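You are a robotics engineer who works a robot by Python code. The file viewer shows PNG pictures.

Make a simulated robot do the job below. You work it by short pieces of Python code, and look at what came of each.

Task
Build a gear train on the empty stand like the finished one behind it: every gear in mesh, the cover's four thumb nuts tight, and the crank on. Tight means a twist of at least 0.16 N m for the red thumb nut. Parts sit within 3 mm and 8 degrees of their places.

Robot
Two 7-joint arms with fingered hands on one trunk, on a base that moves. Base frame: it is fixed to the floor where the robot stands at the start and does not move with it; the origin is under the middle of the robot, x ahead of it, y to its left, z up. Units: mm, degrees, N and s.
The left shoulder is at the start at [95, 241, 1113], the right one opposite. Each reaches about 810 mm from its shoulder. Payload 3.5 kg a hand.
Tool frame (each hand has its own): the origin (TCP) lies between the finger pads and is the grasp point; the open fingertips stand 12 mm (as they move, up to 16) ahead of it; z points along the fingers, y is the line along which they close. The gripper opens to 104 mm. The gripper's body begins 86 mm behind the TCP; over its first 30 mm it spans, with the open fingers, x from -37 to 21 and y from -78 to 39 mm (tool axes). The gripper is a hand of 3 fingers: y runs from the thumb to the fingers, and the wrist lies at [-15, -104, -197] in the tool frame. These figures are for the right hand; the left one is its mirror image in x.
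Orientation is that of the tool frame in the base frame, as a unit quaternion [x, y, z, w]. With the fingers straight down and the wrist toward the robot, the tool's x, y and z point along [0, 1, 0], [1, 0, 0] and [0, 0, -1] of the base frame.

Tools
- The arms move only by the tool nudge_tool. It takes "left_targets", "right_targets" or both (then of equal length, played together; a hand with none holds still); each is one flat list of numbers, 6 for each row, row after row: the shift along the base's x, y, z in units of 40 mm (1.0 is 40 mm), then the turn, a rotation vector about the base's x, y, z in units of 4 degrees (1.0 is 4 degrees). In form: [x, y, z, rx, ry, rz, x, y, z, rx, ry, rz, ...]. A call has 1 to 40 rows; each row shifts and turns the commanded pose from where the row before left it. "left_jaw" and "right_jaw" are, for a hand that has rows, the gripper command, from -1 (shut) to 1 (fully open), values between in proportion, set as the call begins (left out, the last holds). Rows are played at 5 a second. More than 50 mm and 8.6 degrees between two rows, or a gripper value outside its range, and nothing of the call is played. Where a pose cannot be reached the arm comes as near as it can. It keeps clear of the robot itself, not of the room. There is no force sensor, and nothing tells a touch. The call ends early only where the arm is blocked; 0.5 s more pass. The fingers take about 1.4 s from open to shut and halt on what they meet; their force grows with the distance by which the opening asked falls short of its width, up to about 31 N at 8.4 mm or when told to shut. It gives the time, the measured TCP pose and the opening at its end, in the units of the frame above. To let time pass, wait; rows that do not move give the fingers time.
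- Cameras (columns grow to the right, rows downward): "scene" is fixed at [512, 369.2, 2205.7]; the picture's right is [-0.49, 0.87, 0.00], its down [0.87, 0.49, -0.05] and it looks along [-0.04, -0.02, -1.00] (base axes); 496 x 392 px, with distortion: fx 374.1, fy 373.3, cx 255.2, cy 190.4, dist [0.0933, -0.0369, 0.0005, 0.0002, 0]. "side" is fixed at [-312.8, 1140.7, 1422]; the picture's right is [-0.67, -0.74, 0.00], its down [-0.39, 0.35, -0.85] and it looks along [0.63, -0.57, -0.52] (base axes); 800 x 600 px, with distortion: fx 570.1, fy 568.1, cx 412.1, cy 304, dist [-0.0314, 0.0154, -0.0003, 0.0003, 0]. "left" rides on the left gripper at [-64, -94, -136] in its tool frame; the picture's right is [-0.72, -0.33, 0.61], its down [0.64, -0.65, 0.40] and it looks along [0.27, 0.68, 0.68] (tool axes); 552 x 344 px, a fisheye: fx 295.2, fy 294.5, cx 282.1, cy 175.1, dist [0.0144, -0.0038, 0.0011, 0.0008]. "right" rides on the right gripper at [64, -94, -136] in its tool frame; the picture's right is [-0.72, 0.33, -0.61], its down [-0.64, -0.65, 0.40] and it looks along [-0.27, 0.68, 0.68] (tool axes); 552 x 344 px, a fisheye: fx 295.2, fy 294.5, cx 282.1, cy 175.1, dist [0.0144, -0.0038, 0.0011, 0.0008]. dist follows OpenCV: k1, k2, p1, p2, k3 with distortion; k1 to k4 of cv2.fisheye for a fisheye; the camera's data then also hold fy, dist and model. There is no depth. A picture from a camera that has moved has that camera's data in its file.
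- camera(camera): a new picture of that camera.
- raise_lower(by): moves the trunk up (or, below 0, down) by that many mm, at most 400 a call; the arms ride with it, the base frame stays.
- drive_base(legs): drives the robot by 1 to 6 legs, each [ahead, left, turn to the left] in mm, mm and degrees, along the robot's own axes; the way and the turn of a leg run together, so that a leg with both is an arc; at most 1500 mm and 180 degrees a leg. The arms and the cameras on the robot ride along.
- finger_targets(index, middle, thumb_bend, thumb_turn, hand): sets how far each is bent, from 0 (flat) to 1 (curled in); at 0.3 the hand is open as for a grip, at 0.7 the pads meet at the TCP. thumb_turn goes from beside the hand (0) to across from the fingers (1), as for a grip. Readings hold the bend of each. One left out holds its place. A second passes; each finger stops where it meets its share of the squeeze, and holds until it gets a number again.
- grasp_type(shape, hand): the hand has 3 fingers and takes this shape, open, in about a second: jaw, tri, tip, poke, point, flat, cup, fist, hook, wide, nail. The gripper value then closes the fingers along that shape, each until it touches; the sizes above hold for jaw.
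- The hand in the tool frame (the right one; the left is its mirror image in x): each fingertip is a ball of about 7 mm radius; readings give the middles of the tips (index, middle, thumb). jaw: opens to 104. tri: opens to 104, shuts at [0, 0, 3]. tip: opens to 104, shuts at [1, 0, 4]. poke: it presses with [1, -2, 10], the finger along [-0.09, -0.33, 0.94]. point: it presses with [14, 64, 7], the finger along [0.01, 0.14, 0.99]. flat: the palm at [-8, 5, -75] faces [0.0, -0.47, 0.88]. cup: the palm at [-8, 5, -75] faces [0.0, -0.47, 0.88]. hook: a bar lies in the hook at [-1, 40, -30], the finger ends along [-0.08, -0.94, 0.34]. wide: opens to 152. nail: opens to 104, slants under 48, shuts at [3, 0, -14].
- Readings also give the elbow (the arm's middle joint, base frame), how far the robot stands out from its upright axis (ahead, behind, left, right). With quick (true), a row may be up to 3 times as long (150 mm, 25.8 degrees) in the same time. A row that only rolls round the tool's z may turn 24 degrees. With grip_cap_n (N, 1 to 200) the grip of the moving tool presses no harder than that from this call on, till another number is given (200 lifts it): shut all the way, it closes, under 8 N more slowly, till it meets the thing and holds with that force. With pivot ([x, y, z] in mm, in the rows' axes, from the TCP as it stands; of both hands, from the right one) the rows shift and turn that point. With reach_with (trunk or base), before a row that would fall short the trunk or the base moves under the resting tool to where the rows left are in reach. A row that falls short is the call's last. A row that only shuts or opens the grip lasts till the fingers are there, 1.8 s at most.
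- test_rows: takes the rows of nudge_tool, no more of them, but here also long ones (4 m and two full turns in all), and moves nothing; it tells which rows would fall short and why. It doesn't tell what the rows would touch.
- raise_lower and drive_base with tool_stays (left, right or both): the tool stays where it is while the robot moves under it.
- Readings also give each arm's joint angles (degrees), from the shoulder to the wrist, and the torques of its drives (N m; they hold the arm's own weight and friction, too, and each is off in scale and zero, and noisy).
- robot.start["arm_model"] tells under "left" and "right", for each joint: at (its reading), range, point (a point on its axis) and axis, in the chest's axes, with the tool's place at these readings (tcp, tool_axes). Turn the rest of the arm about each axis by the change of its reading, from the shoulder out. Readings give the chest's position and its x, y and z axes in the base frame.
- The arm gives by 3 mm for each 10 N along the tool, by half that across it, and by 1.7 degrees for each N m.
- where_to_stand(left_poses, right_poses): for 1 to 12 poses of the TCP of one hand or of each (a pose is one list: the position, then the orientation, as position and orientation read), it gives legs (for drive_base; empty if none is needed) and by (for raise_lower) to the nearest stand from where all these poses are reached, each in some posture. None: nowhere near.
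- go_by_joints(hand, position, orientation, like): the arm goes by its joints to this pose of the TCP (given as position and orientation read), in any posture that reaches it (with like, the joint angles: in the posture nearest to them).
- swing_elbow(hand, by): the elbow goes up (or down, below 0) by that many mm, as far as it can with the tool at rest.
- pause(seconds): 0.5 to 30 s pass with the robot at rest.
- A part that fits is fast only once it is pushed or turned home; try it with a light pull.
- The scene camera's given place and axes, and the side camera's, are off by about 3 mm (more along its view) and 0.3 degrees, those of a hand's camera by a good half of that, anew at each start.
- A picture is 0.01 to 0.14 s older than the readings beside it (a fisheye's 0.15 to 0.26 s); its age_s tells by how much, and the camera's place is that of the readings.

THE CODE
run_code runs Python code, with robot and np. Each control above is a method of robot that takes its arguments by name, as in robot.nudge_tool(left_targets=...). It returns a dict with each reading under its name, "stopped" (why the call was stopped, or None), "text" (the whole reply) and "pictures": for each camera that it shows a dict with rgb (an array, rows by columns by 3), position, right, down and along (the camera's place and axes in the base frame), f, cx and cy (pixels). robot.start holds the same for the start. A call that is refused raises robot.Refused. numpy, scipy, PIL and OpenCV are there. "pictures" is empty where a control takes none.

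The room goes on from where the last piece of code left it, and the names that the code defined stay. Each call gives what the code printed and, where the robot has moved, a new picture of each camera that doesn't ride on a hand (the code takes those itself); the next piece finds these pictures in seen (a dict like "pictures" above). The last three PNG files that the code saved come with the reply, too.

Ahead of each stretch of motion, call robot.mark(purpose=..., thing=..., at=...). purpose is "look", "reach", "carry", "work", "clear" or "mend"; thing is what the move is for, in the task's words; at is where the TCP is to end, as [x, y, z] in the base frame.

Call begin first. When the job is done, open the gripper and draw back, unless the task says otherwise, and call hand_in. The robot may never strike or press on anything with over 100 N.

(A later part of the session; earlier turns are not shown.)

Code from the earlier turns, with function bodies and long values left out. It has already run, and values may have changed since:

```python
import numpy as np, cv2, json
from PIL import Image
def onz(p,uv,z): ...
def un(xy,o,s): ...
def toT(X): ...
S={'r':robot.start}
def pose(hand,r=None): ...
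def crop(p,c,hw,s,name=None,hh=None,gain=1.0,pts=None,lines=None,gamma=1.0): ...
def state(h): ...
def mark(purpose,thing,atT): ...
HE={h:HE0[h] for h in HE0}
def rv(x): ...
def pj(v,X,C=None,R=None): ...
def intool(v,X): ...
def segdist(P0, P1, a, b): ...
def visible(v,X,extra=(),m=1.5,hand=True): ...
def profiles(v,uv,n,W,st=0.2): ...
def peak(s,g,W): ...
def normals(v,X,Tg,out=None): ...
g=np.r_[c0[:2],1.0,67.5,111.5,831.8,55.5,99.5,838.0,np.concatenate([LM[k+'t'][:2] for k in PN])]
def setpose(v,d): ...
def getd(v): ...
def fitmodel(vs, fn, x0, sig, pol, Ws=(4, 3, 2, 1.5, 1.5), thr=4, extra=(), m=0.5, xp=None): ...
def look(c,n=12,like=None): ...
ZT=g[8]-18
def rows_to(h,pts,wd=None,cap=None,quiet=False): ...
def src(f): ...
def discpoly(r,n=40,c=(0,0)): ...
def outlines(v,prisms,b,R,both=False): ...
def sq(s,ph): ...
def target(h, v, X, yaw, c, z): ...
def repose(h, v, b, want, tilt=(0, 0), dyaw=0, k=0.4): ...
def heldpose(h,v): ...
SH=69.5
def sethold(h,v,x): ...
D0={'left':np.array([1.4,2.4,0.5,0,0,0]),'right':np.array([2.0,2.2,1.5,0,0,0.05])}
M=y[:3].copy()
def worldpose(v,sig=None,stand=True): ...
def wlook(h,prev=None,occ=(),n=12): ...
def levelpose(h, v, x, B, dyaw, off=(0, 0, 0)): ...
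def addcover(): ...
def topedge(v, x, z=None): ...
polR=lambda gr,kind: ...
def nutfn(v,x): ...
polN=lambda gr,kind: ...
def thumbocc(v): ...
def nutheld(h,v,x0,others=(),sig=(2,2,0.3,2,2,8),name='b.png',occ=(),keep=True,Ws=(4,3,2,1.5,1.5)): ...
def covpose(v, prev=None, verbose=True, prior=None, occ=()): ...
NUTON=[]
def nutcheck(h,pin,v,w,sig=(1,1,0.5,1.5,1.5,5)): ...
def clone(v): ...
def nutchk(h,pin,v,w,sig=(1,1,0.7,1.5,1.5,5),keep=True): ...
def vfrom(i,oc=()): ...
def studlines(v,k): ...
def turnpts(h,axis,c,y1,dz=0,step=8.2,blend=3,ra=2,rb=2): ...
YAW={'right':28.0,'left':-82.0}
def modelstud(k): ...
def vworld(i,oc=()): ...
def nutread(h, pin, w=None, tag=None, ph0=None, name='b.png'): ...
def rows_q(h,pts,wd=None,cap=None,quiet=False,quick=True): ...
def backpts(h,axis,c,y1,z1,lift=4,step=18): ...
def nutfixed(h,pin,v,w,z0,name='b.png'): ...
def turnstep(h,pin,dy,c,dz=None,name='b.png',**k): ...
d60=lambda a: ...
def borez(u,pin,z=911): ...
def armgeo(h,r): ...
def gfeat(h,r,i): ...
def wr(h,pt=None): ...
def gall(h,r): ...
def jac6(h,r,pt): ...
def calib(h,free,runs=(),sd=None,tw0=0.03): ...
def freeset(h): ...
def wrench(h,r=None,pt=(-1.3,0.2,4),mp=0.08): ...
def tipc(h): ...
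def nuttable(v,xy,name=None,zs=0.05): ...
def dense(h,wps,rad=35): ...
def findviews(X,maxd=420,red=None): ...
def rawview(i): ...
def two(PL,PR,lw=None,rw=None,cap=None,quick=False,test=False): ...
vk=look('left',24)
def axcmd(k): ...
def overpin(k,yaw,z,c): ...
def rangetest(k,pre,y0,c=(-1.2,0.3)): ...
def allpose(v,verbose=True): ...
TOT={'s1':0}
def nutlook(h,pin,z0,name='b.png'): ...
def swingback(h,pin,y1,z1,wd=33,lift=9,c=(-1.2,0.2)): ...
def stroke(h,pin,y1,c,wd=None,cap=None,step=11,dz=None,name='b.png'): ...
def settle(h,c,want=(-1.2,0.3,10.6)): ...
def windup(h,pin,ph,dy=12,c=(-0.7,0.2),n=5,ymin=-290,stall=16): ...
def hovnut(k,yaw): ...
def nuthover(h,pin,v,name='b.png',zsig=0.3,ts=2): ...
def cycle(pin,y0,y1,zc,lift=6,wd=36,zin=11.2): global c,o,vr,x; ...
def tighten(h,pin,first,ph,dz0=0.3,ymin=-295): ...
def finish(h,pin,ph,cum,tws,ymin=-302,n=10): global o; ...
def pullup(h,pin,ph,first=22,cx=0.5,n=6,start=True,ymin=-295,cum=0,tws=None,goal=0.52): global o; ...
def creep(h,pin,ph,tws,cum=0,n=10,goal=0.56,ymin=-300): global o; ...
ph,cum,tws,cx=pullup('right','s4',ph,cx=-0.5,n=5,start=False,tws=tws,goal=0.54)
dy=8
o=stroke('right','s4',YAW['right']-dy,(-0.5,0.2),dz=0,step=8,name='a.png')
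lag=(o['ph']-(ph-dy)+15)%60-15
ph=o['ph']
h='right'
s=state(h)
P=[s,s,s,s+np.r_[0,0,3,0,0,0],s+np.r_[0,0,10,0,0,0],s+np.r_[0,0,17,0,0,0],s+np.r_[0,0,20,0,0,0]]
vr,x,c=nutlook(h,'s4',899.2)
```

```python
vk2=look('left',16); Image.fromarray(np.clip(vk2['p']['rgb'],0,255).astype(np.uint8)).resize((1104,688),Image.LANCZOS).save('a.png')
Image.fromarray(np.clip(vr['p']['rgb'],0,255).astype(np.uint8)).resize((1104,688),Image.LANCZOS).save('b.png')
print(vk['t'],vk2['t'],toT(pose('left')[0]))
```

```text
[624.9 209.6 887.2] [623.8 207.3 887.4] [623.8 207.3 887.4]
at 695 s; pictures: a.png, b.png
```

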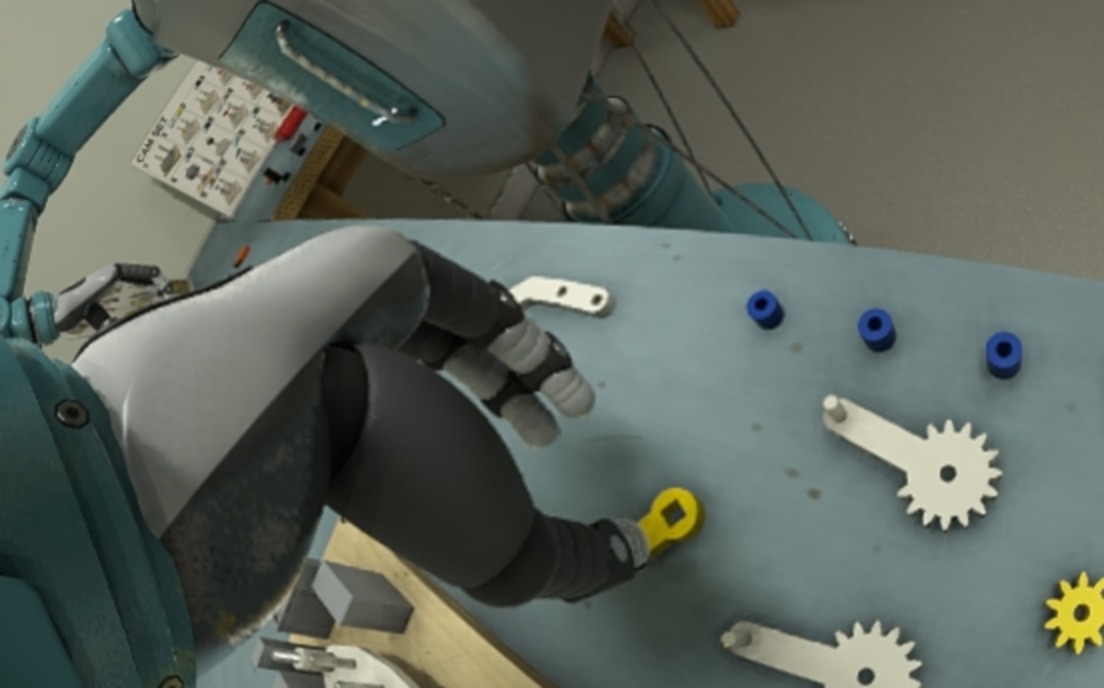

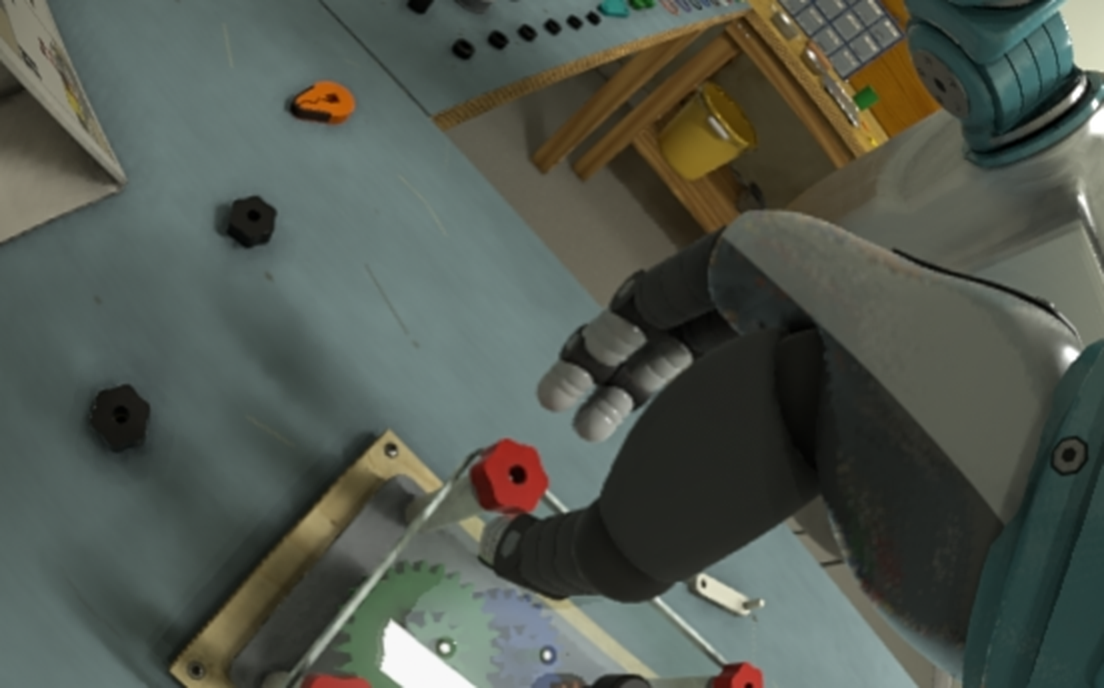

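```python
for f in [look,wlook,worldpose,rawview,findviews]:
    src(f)
ims=[]
XK=np.array([630,205,826.])
vk2=wlook('left') if False else vk2
for i in (0,216):
    v=rawview(i); print(i,v['cam'],v['C'],np.linalg.norm(v['C']-XK)); ims.append(crop(v['p'],pj(v,XK)[0],25,10,None))
ims.append(crop(vk2['p'],(333,260),25,10,None))
XM=np.array([935,-210,910.])
ims2=[]
for i in (94,127,230,251):
    v=rawview(i); print(i,v['cam'],v['C'],np.linalg.norm(v['C']-XM)); ims2.append(crop(v['p'],pj(v,XM)[0],50,5,None))
Image.fromarray(np.hstack(ims)).save('a.png'); Image.fromarray(np.vstack([np.hstack(ims2[:2]),np.hstack(ims2[2:])])).save('b.png')
```

```text
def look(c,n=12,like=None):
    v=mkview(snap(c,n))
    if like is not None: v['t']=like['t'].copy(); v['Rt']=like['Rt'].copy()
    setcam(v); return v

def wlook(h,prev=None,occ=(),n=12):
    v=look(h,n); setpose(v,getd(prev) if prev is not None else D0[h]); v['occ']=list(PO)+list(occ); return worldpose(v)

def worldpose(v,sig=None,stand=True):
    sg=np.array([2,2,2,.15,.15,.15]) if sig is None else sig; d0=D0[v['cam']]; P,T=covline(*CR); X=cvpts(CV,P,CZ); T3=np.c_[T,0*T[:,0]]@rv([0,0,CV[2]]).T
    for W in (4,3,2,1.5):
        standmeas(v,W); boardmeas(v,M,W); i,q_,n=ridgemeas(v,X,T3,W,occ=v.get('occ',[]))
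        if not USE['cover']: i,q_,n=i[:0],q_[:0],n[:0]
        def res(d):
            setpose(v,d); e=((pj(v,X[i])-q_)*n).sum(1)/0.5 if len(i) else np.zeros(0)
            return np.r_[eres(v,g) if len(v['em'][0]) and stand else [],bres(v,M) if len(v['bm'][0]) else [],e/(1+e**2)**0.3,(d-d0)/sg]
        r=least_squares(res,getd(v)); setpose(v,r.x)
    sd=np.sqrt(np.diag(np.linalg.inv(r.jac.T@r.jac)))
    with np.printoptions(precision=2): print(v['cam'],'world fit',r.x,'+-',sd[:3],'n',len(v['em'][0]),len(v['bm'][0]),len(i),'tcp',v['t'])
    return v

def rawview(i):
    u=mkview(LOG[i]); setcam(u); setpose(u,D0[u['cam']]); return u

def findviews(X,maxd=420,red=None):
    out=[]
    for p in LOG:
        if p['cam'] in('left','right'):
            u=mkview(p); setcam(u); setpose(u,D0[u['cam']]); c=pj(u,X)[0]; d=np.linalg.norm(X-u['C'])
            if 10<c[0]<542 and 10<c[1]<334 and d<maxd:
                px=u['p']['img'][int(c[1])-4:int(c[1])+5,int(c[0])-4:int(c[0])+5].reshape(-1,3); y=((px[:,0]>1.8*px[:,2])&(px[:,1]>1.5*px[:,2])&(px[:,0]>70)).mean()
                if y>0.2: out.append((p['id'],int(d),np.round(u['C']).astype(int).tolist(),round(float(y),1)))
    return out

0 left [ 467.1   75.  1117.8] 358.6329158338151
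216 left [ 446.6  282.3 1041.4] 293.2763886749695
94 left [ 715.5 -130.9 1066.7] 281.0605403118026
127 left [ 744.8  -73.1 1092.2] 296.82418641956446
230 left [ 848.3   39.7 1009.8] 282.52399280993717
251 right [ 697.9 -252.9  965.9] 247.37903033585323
at 695 s; pictures: a.png, b.png
```

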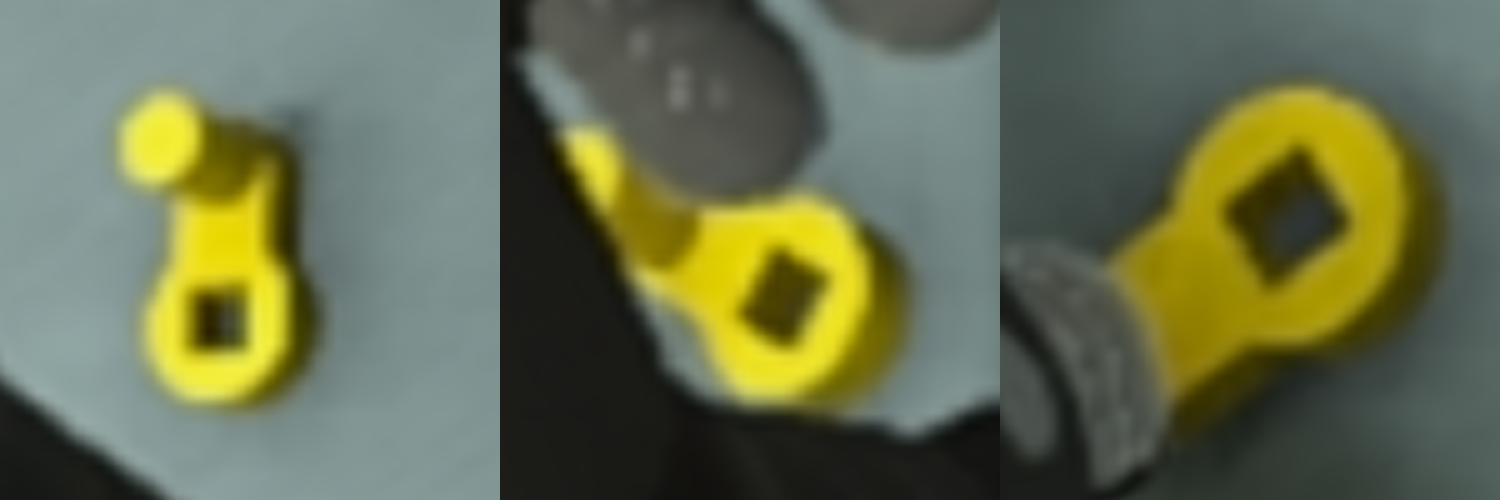

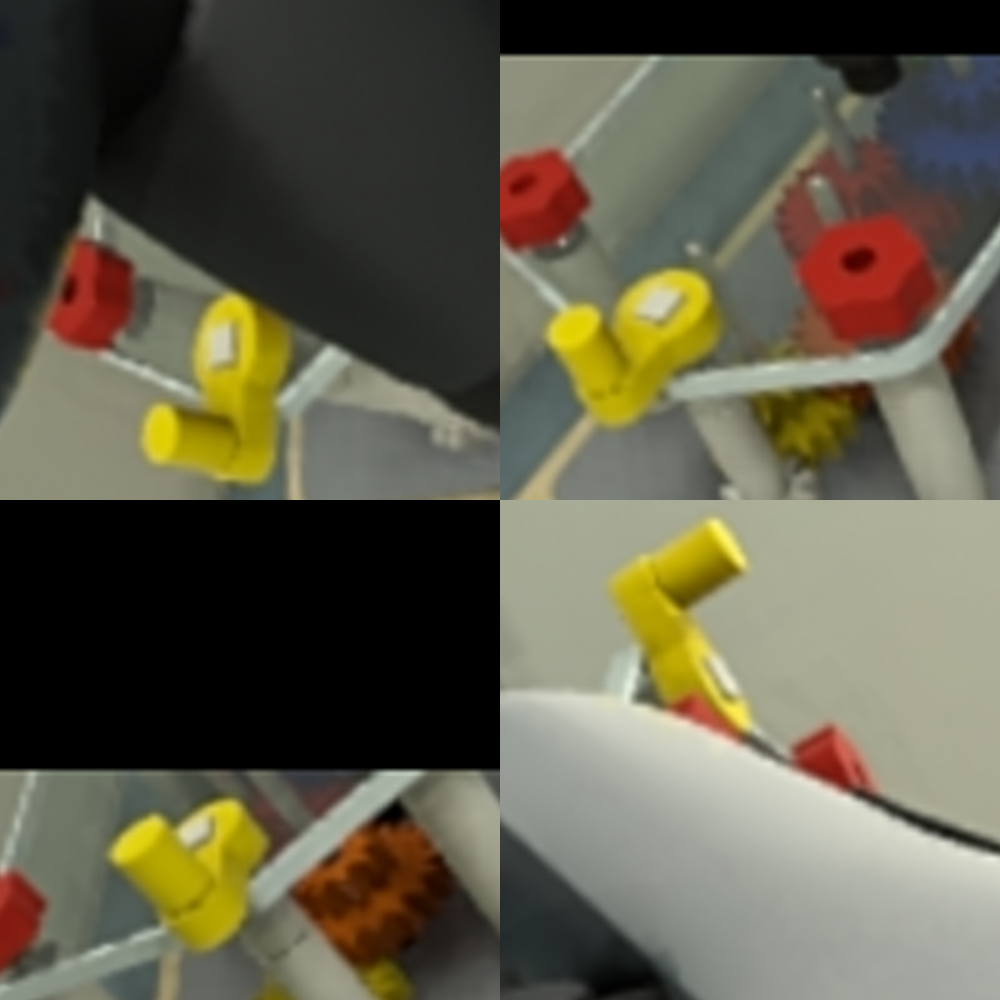

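```python
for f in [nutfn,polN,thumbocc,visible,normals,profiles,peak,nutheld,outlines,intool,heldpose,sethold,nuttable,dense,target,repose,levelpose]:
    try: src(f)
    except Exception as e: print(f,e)
print(D0, getd(vk), SH, ZT)
```

```text
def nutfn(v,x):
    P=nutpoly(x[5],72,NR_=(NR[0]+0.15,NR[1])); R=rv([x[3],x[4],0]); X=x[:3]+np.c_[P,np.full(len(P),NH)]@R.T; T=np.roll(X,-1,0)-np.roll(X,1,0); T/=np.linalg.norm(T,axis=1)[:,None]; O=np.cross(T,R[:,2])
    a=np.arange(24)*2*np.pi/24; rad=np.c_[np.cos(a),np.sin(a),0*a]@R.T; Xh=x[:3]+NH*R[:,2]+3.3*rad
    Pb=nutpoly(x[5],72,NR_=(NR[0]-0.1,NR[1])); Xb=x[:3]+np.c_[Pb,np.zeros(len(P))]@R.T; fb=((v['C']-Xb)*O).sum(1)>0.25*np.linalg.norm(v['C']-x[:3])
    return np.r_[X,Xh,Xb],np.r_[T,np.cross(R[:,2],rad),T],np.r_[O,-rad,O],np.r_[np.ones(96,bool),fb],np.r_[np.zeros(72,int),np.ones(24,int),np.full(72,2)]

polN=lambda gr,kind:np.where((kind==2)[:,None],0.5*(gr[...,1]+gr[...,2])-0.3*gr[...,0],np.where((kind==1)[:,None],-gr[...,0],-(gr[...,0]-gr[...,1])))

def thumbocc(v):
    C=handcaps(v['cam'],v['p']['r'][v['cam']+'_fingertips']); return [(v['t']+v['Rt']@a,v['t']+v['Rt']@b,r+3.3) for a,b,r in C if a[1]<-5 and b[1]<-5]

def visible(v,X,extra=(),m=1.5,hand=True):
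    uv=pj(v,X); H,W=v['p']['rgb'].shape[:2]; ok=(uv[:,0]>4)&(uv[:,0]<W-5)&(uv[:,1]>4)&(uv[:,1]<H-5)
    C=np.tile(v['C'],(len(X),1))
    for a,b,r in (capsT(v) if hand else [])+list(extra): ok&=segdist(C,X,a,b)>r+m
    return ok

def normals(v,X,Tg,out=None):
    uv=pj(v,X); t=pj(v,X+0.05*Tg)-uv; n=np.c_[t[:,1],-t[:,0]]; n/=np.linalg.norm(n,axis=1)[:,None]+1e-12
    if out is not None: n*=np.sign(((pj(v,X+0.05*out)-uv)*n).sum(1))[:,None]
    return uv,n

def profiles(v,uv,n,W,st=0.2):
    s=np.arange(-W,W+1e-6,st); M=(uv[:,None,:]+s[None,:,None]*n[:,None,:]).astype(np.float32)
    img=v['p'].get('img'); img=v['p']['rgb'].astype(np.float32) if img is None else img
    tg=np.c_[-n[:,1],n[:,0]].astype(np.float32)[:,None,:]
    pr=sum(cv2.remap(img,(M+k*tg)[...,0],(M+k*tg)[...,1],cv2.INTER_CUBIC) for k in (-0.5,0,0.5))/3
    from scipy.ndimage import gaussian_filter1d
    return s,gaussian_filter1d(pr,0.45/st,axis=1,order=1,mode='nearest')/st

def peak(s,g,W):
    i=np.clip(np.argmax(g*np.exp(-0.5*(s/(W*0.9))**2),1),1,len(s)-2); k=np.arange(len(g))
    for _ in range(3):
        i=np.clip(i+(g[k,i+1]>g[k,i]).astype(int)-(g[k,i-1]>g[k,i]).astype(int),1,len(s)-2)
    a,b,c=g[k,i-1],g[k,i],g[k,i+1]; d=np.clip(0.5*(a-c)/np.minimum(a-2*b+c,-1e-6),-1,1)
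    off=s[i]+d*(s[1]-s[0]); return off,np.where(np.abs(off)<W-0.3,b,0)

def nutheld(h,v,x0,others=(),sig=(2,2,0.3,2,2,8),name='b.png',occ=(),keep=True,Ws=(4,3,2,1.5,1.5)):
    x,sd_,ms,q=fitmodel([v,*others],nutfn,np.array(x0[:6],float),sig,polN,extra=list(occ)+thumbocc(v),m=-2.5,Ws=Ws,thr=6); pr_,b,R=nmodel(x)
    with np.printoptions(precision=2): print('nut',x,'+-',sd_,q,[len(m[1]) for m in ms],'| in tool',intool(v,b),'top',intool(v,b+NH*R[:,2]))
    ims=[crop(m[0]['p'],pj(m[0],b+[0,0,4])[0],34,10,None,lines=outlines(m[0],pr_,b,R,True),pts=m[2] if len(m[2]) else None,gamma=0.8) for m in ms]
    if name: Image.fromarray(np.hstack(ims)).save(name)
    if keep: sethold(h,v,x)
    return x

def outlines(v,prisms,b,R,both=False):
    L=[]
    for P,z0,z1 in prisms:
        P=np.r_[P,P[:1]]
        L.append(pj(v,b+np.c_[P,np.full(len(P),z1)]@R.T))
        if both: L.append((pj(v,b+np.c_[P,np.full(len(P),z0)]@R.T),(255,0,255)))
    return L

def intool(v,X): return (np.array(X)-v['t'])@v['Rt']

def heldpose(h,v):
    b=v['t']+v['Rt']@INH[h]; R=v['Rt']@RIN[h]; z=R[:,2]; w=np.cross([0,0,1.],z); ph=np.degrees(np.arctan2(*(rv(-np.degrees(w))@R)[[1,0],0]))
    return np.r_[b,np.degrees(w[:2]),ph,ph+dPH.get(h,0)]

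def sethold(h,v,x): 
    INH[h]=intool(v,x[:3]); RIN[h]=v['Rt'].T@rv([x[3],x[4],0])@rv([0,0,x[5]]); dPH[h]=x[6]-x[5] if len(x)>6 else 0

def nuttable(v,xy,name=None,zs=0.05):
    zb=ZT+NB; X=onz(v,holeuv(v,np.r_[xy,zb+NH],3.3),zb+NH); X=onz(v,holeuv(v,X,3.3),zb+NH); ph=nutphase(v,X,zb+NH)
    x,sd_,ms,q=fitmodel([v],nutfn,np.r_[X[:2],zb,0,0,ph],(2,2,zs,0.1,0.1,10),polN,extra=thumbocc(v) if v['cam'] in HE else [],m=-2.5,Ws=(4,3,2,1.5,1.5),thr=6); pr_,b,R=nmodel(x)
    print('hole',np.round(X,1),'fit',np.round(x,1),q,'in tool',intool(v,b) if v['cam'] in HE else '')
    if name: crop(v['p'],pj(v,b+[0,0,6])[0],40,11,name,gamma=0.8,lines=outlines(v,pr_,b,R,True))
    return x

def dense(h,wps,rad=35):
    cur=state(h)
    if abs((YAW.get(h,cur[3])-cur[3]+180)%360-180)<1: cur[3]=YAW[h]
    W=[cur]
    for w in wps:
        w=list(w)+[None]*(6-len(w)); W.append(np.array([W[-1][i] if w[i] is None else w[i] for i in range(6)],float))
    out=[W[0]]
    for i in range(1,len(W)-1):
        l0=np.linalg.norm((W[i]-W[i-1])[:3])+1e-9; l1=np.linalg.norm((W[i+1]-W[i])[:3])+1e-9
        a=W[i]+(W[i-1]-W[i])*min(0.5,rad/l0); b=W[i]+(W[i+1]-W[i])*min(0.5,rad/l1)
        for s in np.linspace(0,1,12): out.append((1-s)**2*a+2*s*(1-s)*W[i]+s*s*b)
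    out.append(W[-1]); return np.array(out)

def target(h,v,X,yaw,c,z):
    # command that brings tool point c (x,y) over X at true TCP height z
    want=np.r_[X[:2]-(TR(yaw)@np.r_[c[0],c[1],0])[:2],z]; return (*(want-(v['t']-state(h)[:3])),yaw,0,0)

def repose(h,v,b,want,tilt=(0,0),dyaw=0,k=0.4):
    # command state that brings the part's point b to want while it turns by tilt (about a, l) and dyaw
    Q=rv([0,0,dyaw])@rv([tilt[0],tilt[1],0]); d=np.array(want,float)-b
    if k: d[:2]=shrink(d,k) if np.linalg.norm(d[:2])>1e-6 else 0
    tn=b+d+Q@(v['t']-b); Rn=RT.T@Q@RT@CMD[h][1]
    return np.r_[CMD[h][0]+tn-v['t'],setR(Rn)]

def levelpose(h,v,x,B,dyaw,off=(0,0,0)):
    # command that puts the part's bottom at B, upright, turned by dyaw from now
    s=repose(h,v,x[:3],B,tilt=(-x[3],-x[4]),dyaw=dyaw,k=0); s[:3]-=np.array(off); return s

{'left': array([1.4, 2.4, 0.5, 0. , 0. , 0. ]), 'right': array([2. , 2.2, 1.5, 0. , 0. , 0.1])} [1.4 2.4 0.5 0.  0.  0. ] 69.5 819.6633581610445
at 695 s; pictures: none, as the robot has not moved
```

```python
KD=dict(R=9.8,H=8.0,w=6.0,L=20.0,r=5.0,Hh=15.0,s=8.0)
def koutline(D,n=30):
    R,w,L=D['R'],D['w'],D['L']; a0=np.arcsin(w/R); a=np.linspace(a0,2*np.pi-a0,n+2)[1:-1]; P=[np.c_[R*np.cos(a),R*np.sin(a)]]; N=[np.c_[np.cos(a),np.sin(a)]]
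    xs=np.linspace(R*np.cos(a0)+1,L,7); P.append(np.c_[xs,-w+0*xs]); N.append(np.tile([0,-1.],(7,1)))
    a=np.linspace(-np.pi/2,np.pi/2,11)[1:-1]; P.append(np.c_[L+w*np.cos(a),w*np.sin(a)]); N.append(np.c_[np.cos(a),np.sin(a)])
    P.append(np.c_[xs[::-1],w+0*xs]); N.append(np.tile([0,1.],(7,1))); return np.concatenate(P),np.concatenate(N)
def kpose(x): return np.array(x[:3]),rv([x[3],x[4],0])@rv([0,0,x[5]])
def kprisms(D): return [(koutline(D,40)[0],0,D['H']),(sq(D['s'],0),D['H'],D['H']),(discpoly(D['r'],24,(D['L'],0)),D['H'],D['H']+D['Hh'])]
def kfn(v,x,D=None):
    D=D or KD; b,R=kpose(x); C=(v['C']-b)@R; P,N=koutline(D); z=lambda P,h:np.c_[P,np.full(len(P),h)]; H=D['H']; n=len(P)
    Xs=[z(P,H),z(P,0)]; Os=[z(N,0),z(N,0)]; vw=C-Xs[1]; vw/=np.linalg.norm(vw,axis=1)[:,None]; oks=[np.ones(n,bool),(vw[:,:2]*N).sum(1)>0.22]; ks=[np.zeros(n),np.full(n,2)]
    t=np.linspace(-0.32,0.32,5)*D['s']
    for k in range(4):
        u=np.array([np.cos(k*np.pi/2),np.sin(k*np.pi/2)]); Xs.append(z(u*D['s']/2+t[:,None]*np.array([-u[1],u[0]]),H)); Os.append(np.tile(np.r_[-u,0],(5,1))); oks.append(np.ones(5,bool)); ks.append(np.ones(5))
    a=np.arange(16)*np.pi/8; U=np.c_[np.cos(a),np.sin(a)]; Xs.append(z(U*D['r']+[D['L'],0],H+D['Hh'])); Os.append(z(U,0)); oks.append(np.ones(16,bool)); ks.append(np.full(16,3))
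    X=np.concatenate(Xs); O=np.concatenate(Os); ok=np.concatenate(oks); kind=np.concatenate(ks).astype(int); T=np.cross([0,0,1.],O)
    d=C[:2]-[D['L'],0]; d/=np.linalg.norm(d); zs=H+D['Hh']*np.array([0.45,0.6,0.75,0.9])
    for sg in (1,-1):
        u=sg*np.array([-d[1],d[0]]); X=np.r_[X,np.c_[np.tile(u*D['r']+[D['L'],0],(4,1)),zs]]; O=np.r_[O,np.tile(np.r_[u,0],(4,1))]; T=np.r_[T,np.tile([0,0,1.],(4,1))]; ok=np.r_[ok,np.ones(4,bool)]; kind=np.r_[kind,np.full(4,4)]
    low=kind<3; ok[low]&=segdist(np.tile(C,(low.sum(),1)),X[low],np.array([D['L'],0,H+3]),np.array([D['L'],0,H+D['Hh']-1.5]))>D['r']+1.3
    return b+X@R.T,T@R.T,O@R.T,ok,kind
polK=lambda gr,kind:-(0.55*gr[...,0]+0.45*gr[...,1]-np.where((kind==2)|(kind==4),1.0,0.6)[:,None]*gr[...,2])
def kshow(vs,xs,name,D=None,hw=34,s=10,ms=None):
    ims=[]
    for i,(v,x) in enumerate(zip(vs,xs)):
        b,R=kpose(x); ims.append(crop(v['p'],pj(v,b+R@[8,0,9])[0],hw,s,None,lines=outlines(v,kprisms(D or KD),b,R,True),pts=ms[i][2] if ms and len(ms[i][2]) else None,gamma=0.85))
    Image.fromarray(np.hstack(ims)).save(name)
setpose(vk2,D0['left']); KV=[rawview(0),rawview(216),vk2]
x0=np.array([624.4,209.2,ZT,0,0,-33.])
kshow(KV,[x0]*3,'a.png',hw=26,s=10)
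```

```text
at 695 s; pictures: a.png
```

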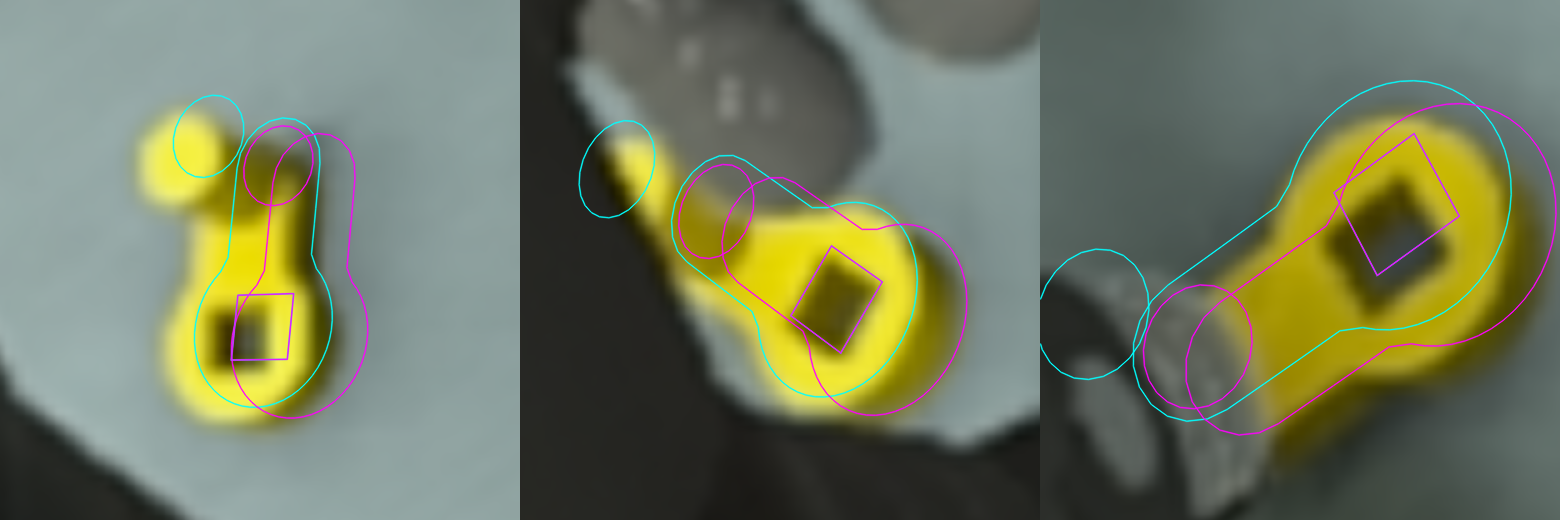

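```python
KN=['R','H','w','L','r','Hh','s']
def kfn_all(v,y):
    D=dict(zip(KN,y[:7])); i=v['ki']; x=np.r_[y[8+2*i:10+2*i],ZT,0,0,y[7]+y[14+i]]; return kfn(v,x,D)
for i,v in enumerate(KV): v['ki']=i
hc=[un((240,340),(0,0),1)]*0
st=[]
for v,(px,py) in zip(KV,[(240,340),(833-520,310),(1388-1040,245)]):
    c=pj(v,x0[:3]+rv([0,0,-33])@[8,0,9])[0]; o=np.round(c-26); uv=(np.array([px,py])+0.5)/10-0.5+o; X=onz(v,uv,ZT+8); st+=list(X[:2]); print(X)
y0=np.r_[[10,8,6.5,20,5,15,8],-31,st,0,0,0]
y,sd,ms,q=fitmodel(KV,kfn_all,y0,np.r_[[1,1.5,1,3,1,3,0.5],5,[3]*6,[0.7]*3],polK,Ws=(3,2,1.5,1.5,1.2),thr=5,m=0.5)
with np.printoptions(precision=2): print(y,sd,q,[len(m[1]) for m in ms])
Dk=dict(zip(KN,y[:7])); kshow(KV,[np.r_[y[8+2*i:10+2*i],ZT,0,0,y[7]+y[14+i]] for i in range(3)],'a.png',D=Dk,hw=26,ms=ms)
```

```text
[624.7 212.6 827.7]
[624.6 210.3 827.7]
[627.5 210.2 827.7]
[ 10.17   5.93   6.74  19.19   5.31  13.7    8.29 -29.46 626.19 213.74 626.17 209.53 627.72 208.88   0.38  -0.29  -0.06] [0.06 0.19 0.1  0.23 0.13 0.44 0.12 0.61 0.17 0.14 0.17 0.11 0.07 0.12 0.62 0.59 0.57] (261, 0.12) [110, 72, 79]
at 695 s; pictures: a.png
```

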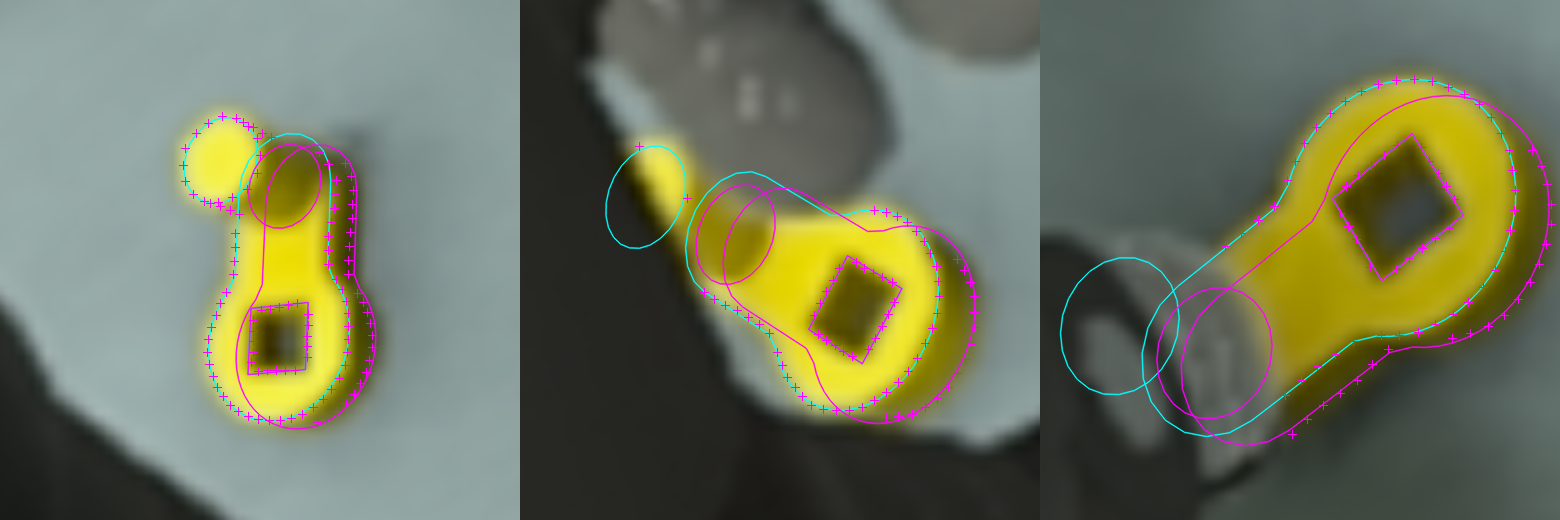

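```python
KD=dict(R=10.15,H=6.0,w=6.7,L=19.2,r=5.25,Hh=13.7,s=8.3)
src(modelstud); print([ (k,modelstud(k)) for k in ['p0','s1','s2','s3','s4']], M, g[:9])
MV=[rawview(i) for i in (94,127,230,251)]
for v in MV:
    v['occ']=[]
    try: worldpose(v,stand=True)
    except Exception as e: print(e)
xm=np.r_[modelstud('p0')[:2],900.5,0,0,85.]
kshow(MV,[xm]*4,'a.png',hw=30,s=7)
```

```text
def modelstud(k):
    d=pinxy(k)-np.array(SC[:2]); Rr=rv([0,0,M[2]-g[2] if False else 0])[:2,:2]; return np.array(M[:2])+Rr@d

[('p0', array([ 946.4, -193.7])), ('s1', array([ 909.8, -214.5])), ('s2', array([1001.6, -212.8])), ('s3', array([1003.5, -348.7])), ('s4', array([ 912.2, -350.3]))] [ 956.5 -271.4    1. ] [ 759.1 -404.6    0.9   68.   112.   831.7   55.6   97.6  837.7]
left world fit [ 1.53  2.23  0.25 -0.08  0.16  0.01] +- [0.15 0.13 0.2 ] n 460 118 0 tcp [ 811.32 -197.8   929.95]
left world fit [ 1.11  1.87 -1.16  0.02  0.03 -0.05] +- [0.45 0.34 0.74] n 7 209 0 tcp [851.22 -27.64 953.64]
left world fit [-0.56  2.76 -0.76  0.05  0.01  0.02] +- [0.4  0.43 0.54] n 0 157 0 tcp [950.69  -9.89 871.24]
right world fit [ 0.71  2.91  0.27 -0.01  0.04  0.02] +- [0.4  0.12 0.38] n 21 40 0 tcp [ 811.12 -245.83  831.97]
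at 695 s; pictures: a.png
```

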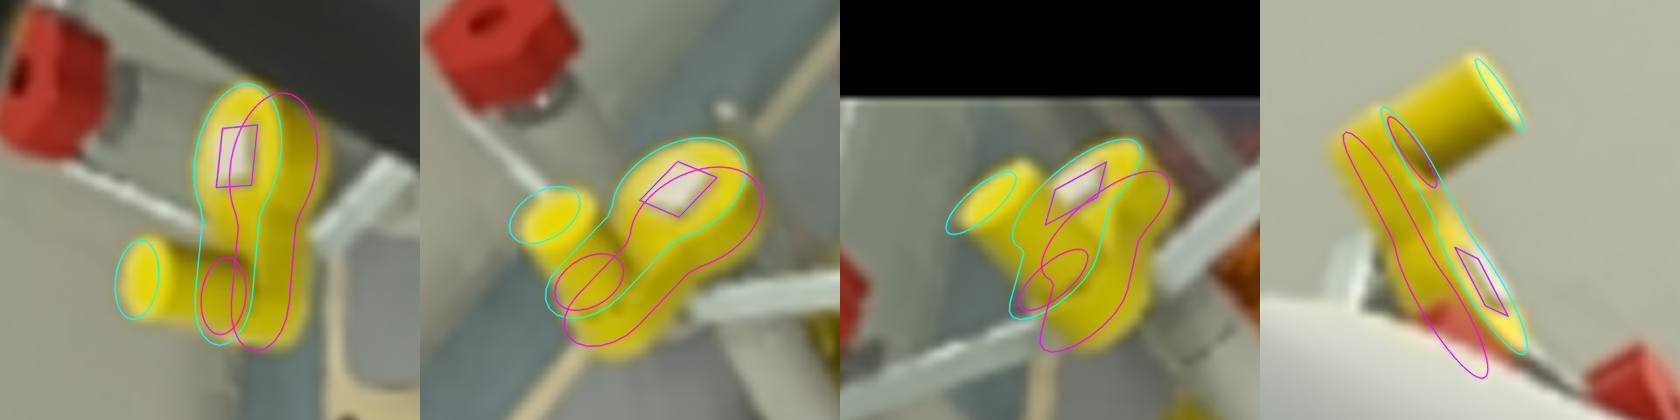

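```python
def kfn_m(v,y):
    D=dict(KD); D['H']=y[0]; D['Hh']=y[1]; D['L']=y[2]; i=v['ki']; x=np.r_[y[3:6]+y[7+3*i:10+3*i],0,0,y[6]]; X,T,O,ok,kind=kfn(v,x,D); return X,T,O,ok&(kind!=1),kind
for i,v in enumerate(MV): v['ki']=i
y0=np.r_[8,13,19.2,946.4,-193.7,898.6,96,np.zeros(12)]
y,sd,ms,q=fitmodel(MV,kfn_m,y0,np.r_[1.5,2,1,2,2,2,8,[0.5]*12],polK,Ws=(3,2,1.5,1.5,1.2),thr=5,m=0.5)
with np.printoptions(precision=2): print(y,sd[:7],q,[len(m[1]) for m in ms])
Dm=dict(KD,H=y[0],Hh=y[1],L=y[2]); kshow(MV,[np.r_[y[3:6]+y[7+3*i:10+3*i],0,0,y[6]] for i in range(4)],'a.png',D=Dm,hw=26,s=9,ms=ms)
```

```text
[   7.24   13.62   18.82  946.19 -193.48  899.15   91.28    0.09   -0.09    0.14   -0.09   -0.02   -0.18    0.01    0.07   -0.09   -0.02    0.05    0.17] [0.11 0.15 0.2  0.45 0.4  0.37 0.46] (222, 0.14) [6, 83, 72, 61]
at 695 s; pictures: a.png
```

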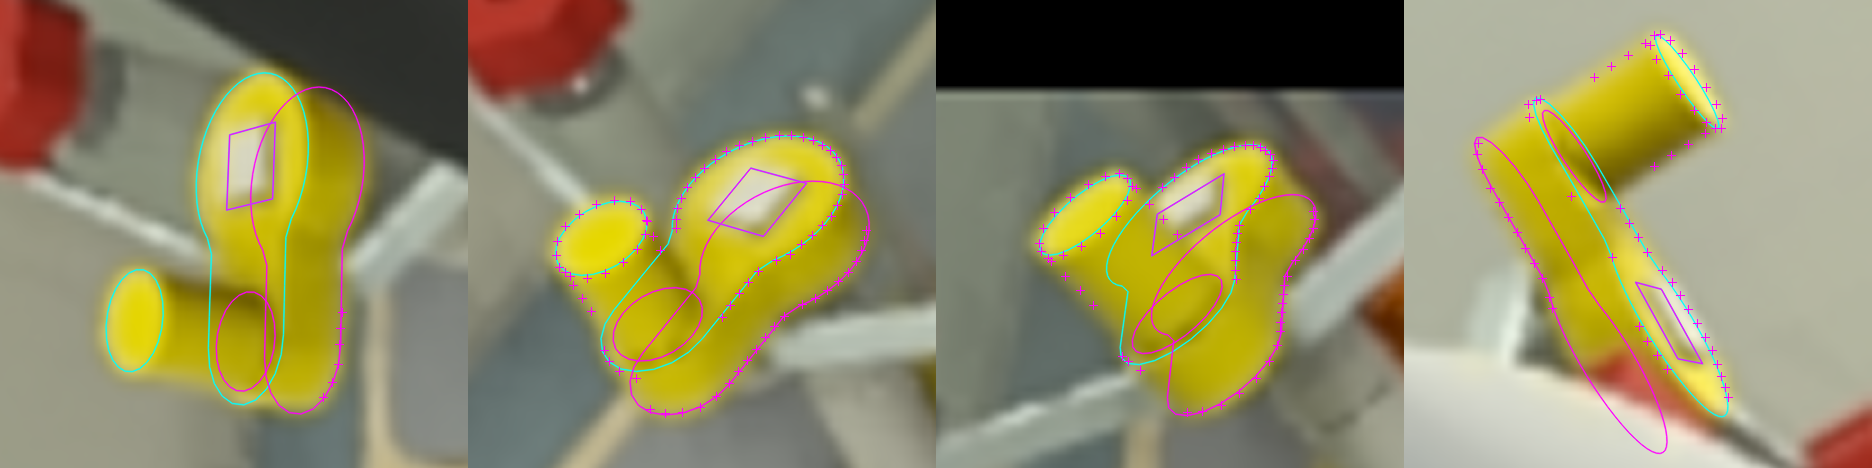

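```python
b,R=kpose(np.r_[y[3:6],0,0,y[6]]); XMK=np.r_[y[3:6],0,0,y[6]]
ims=[crop(v['p'],pj(v,b+R@[6,0,6])[0],28,10,None) for v in (MV[0],MV[2],MV[3])]
Image.fromarray(np.hstack(ims)).save('a.png')
print(findviews(b+[0,8,7],420))
print(findviews(np.array([630,207,826.]),500))
sv=look('side',24); crop(sv['p'],(441,393),22,22,'b.png')
```

```text
[(8, 408, [580, -20, 982], 0.9), (57, 385, [655, -388, 1057], 0.8), (60, 385, [655, -388, 1057], 0.8), (62, 374, [654, -388, 1024], 0.9), (83, 361, [601, -106, 977], 0.7), (84, 361, [601, -106, 976], 0.6), (85, 365, [601, -106, 997], 0.9), (94, 286, [716, -131, 1067], 1.0), (96, 286, [716, -131, 1067], 1.0), (98, 286, [716, -131, 1067], 1.0), (100, 286, [716, -131, 1067], 1.0), (102, 286, [715, -131, 1067], 1.0), (104, 285, [716, -131, 1066], 1.0), (108, 285, [716, -131, 1066], 1.0), (119, 285, [716, -131, 1066], 1.0), (121, 285, [716, -131, 1066], 1.0), (123, 285, [716, -131, 1066], 1.0), (125, 285, [716, -131, 1066], 1.0), (127, 296, [745, -73, 1092], 1.0), (146, 286, [719, -129, 1072], 0.9), (147, 395, [561, -173, 993], 0.3), (148, 391, [561, -173, 974], 0.2), (150, 395, [560, -173, 988], 0.3), (151, 395, [560, -173, 988], 0.3), (152, 286, [719, -129, 1072], 1.0), (155, 286, [719, -129, 1072], 1.0), (157, 286, [719, -129, 1072], 1.0), (159, 286, [719, -129, 1072], 1.0), (161, 286, [719, -129, 1072], 1.0), (207, 371, [683, -366, 1096], 0.7), (209, 362, [688, -361, 1090], 0.8), (211, 355, [687, -359, 1077], 0.6), (230, 266, [848, 40, 1010], 1.0), (232, 266, [848, 40, 1010], 1.0), (251, 264, [698, -253, 966], 0.9), (254, 265, [696, -252, 967], 1.0), (342, 302, [658, -149, 993], 1.0), (344, 297, [658, -148, 969], 0.9), (345, 297, [657, -148, 969], 0.9), (357, 417, [603, -379, 1045], 0.4), (369, 289, [689, -67, 967], 1.0), (370, 290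, [689, -66, 967], 1.0), (371, 289, [690, -67, 968], 1.0), (372, 350, [687, -368, 1056], 0.6), (373, 347, [687, -369, 1047], 1.0), (374, 347, [685, -368, 1046], 1.0), (375, 347, [685, -368, 1046], 1.0), (377, 343, [692, -366, 1049], 0.9), (379, 343, [691, -366, 1050], 0.9), (381, 342, [691, -365, 1047], 0.6), (383, 337, [691, -358, 1045], 0.8), (391, 331, [821, -459, 1046], 0.9), (395, 351, [698, -391, 1046], 0.8)]
[(0, 359, [467, 75, 1118], 0.9), (49, 472, [759, -149, 1109], 0.8), (55, 427, [776, -159, 991], 0.6), (216, 292, [447, 282, 1041], 1.0), (343, 231, [620, 325, 1024], 0.6), (433, 231, [621, 326, 1025], 0.6)]
b.png origin (419, 371) scale 22
at 695 s; pictures: a.png, b.png
```

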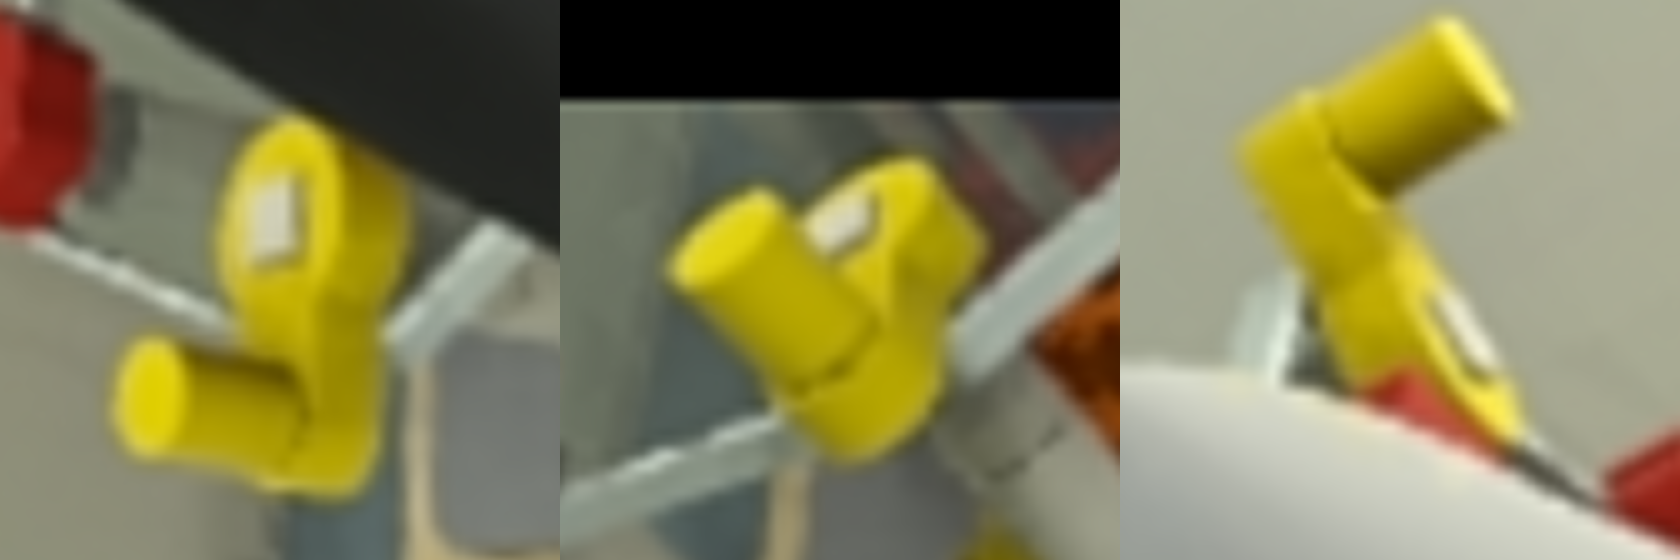

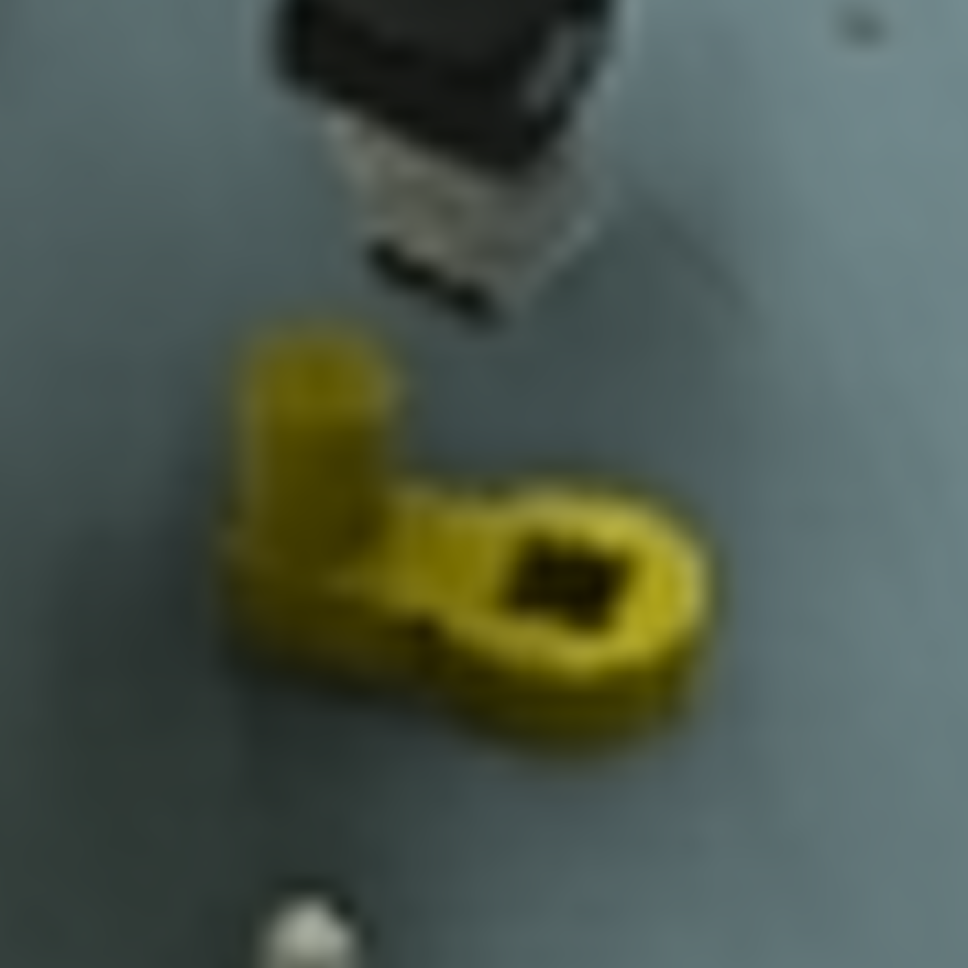

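```python
import types
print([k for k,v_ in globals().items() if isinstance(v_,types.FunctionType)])
print({k:S['r'][k] for k in S['r'] if k.startswith('left')})
KD=dict(R=10.15,H=7.4,w=6.7,L=19.0,r=5.25,Hh=13.6,s=8.3)
def kfit(vs,x0,sig,name=None,top=True,occ=(),Ws=(3,2,1.5,1.5,1.2),hw=34,m=-2.0,xp=None,nohole=False):
    def fn(v,x):
        X,T,O,ok,kind=kfn(v,x)
        if top: ok=ok&(kind!=2)
        if nohole: ok=ok&(kind!=1)
        if v['cam'] in HE and np.linalg.norm(v['t']-x[:3])<90: ok=ok&visible(v,X,thumbocc(v),m=-2.5,hand=False)
        return X,T,O,ok,kind
    x,sd,ms,q=fitmodel(vs,fn,x0,sig,polK,Ws=Ws,thr=5,m=m,extra=list(occ),xp=xp)
    with np.printoptions(precision=2): print('crank',x,'+-',sd,q,[len(m_[1]) for m_ in ms],'in tool',intool(vs[0],x[:3]))
    if name: kshow(vs,[x]*len(vs),name,hw=hw,s=10 if len(vs)>1 else 13,ms=ms)
    return x
xk=kfit([vk2],np.r_[627.6,210,ZT,0,0,-29.5],(2,2,0.05,0.05,0.05,5),'a.png')
xk_=kfit([vk2],xk,(3,3,5,0.05,0.05,5))
```

```text
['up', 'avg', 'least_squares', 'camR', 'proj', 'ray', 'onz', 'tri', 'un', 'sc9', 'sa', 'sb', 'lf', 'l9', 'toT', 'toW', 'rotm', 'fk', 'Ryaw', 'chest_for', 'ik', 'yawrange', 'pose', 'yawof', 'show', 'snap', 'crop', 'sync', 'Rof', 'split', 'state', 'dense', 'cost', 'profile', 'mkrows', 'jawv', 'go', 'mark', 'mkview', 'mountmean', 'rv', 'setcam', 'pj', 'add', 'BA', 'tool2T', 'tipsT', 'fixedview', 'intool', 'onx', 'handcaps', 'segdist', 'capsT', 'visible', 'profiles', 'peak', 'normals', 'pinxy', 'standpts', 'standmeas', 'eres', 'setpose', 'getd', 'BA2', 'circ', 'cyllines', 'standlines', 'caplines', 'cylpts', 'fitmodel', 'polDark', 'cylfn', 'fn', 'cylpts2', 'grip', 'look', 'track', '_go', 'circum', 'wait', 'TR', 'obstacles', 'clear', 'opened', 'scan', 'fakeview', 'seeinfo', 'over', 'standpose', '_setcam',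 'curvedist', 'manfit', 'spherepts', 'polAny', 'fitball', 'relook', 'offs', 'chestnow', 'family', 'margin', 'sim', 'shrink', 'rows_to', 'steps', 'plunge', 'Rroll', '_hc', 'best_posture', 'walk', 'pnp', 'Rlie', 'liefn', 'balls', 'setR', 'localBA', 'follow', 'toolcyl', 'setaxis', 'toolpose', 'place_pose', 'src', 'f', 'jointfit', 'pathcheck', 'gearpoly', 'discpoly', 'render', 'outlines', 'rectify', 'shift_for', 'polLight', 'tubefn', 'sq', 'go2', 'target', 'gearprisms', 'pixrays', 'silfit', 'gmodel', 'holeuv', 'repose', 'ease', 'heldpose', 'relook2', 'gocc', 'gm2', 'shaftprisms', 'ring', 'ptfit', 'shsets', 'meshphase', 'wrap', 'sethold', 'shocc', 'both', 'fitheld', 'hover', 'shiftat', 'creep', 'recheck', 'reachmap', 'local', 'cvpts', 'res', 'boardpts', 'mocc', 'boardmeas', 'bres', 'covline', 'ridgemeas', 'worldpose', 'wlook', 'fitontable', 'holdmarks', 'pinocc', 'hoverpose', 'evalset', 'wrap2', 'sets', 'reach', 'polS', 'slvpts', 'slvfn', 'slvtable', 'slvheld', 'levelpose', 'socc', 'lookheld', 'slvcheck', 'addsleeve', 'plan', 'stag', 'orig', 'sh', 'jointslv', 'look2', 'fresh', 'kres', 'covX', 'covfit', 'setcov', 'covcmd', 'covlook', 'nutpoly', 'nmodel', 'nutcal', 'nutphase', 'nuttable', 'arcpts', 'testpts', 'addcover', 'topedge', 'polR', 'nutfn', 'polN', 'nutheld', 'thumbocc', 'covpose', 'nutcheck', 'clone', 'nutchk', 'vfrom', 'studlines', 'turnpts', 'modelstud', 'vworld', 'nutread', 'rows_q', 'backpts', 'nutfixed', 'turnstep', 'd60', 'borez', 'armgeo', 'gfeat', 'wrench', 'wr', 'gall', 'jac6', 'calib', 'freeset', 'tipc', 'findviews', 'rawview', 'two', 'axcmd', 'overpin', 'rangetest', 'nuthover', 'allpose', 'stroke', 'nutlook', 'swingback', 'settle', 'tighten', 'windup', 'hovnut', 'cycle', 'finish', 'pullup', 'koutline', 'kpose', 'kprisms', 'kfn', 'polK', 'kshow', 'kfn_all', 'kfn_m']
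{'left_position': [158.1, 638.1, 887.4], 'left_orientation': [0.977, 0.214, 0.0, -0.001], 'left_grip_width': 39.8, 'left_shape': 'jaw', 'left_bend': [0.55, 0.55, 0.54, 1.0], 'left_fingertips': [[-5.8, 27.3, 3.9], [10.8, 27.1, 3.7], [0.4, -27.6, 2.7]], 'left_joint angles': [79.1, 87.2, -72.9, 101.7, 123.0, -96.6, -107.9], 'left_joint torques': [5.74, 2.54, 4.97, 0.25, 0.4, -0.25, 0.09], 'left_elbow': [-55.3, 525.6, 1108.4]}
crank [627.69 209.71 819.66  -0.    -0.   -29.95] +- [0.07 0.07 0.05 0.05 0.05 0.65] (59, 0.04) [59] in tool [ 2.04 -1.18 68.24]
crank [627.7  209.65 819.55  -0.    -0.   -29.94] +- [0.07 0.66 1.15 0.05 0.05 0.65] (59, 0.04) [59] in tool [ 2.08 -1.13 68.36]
at 695 s; pictures: a.png
```

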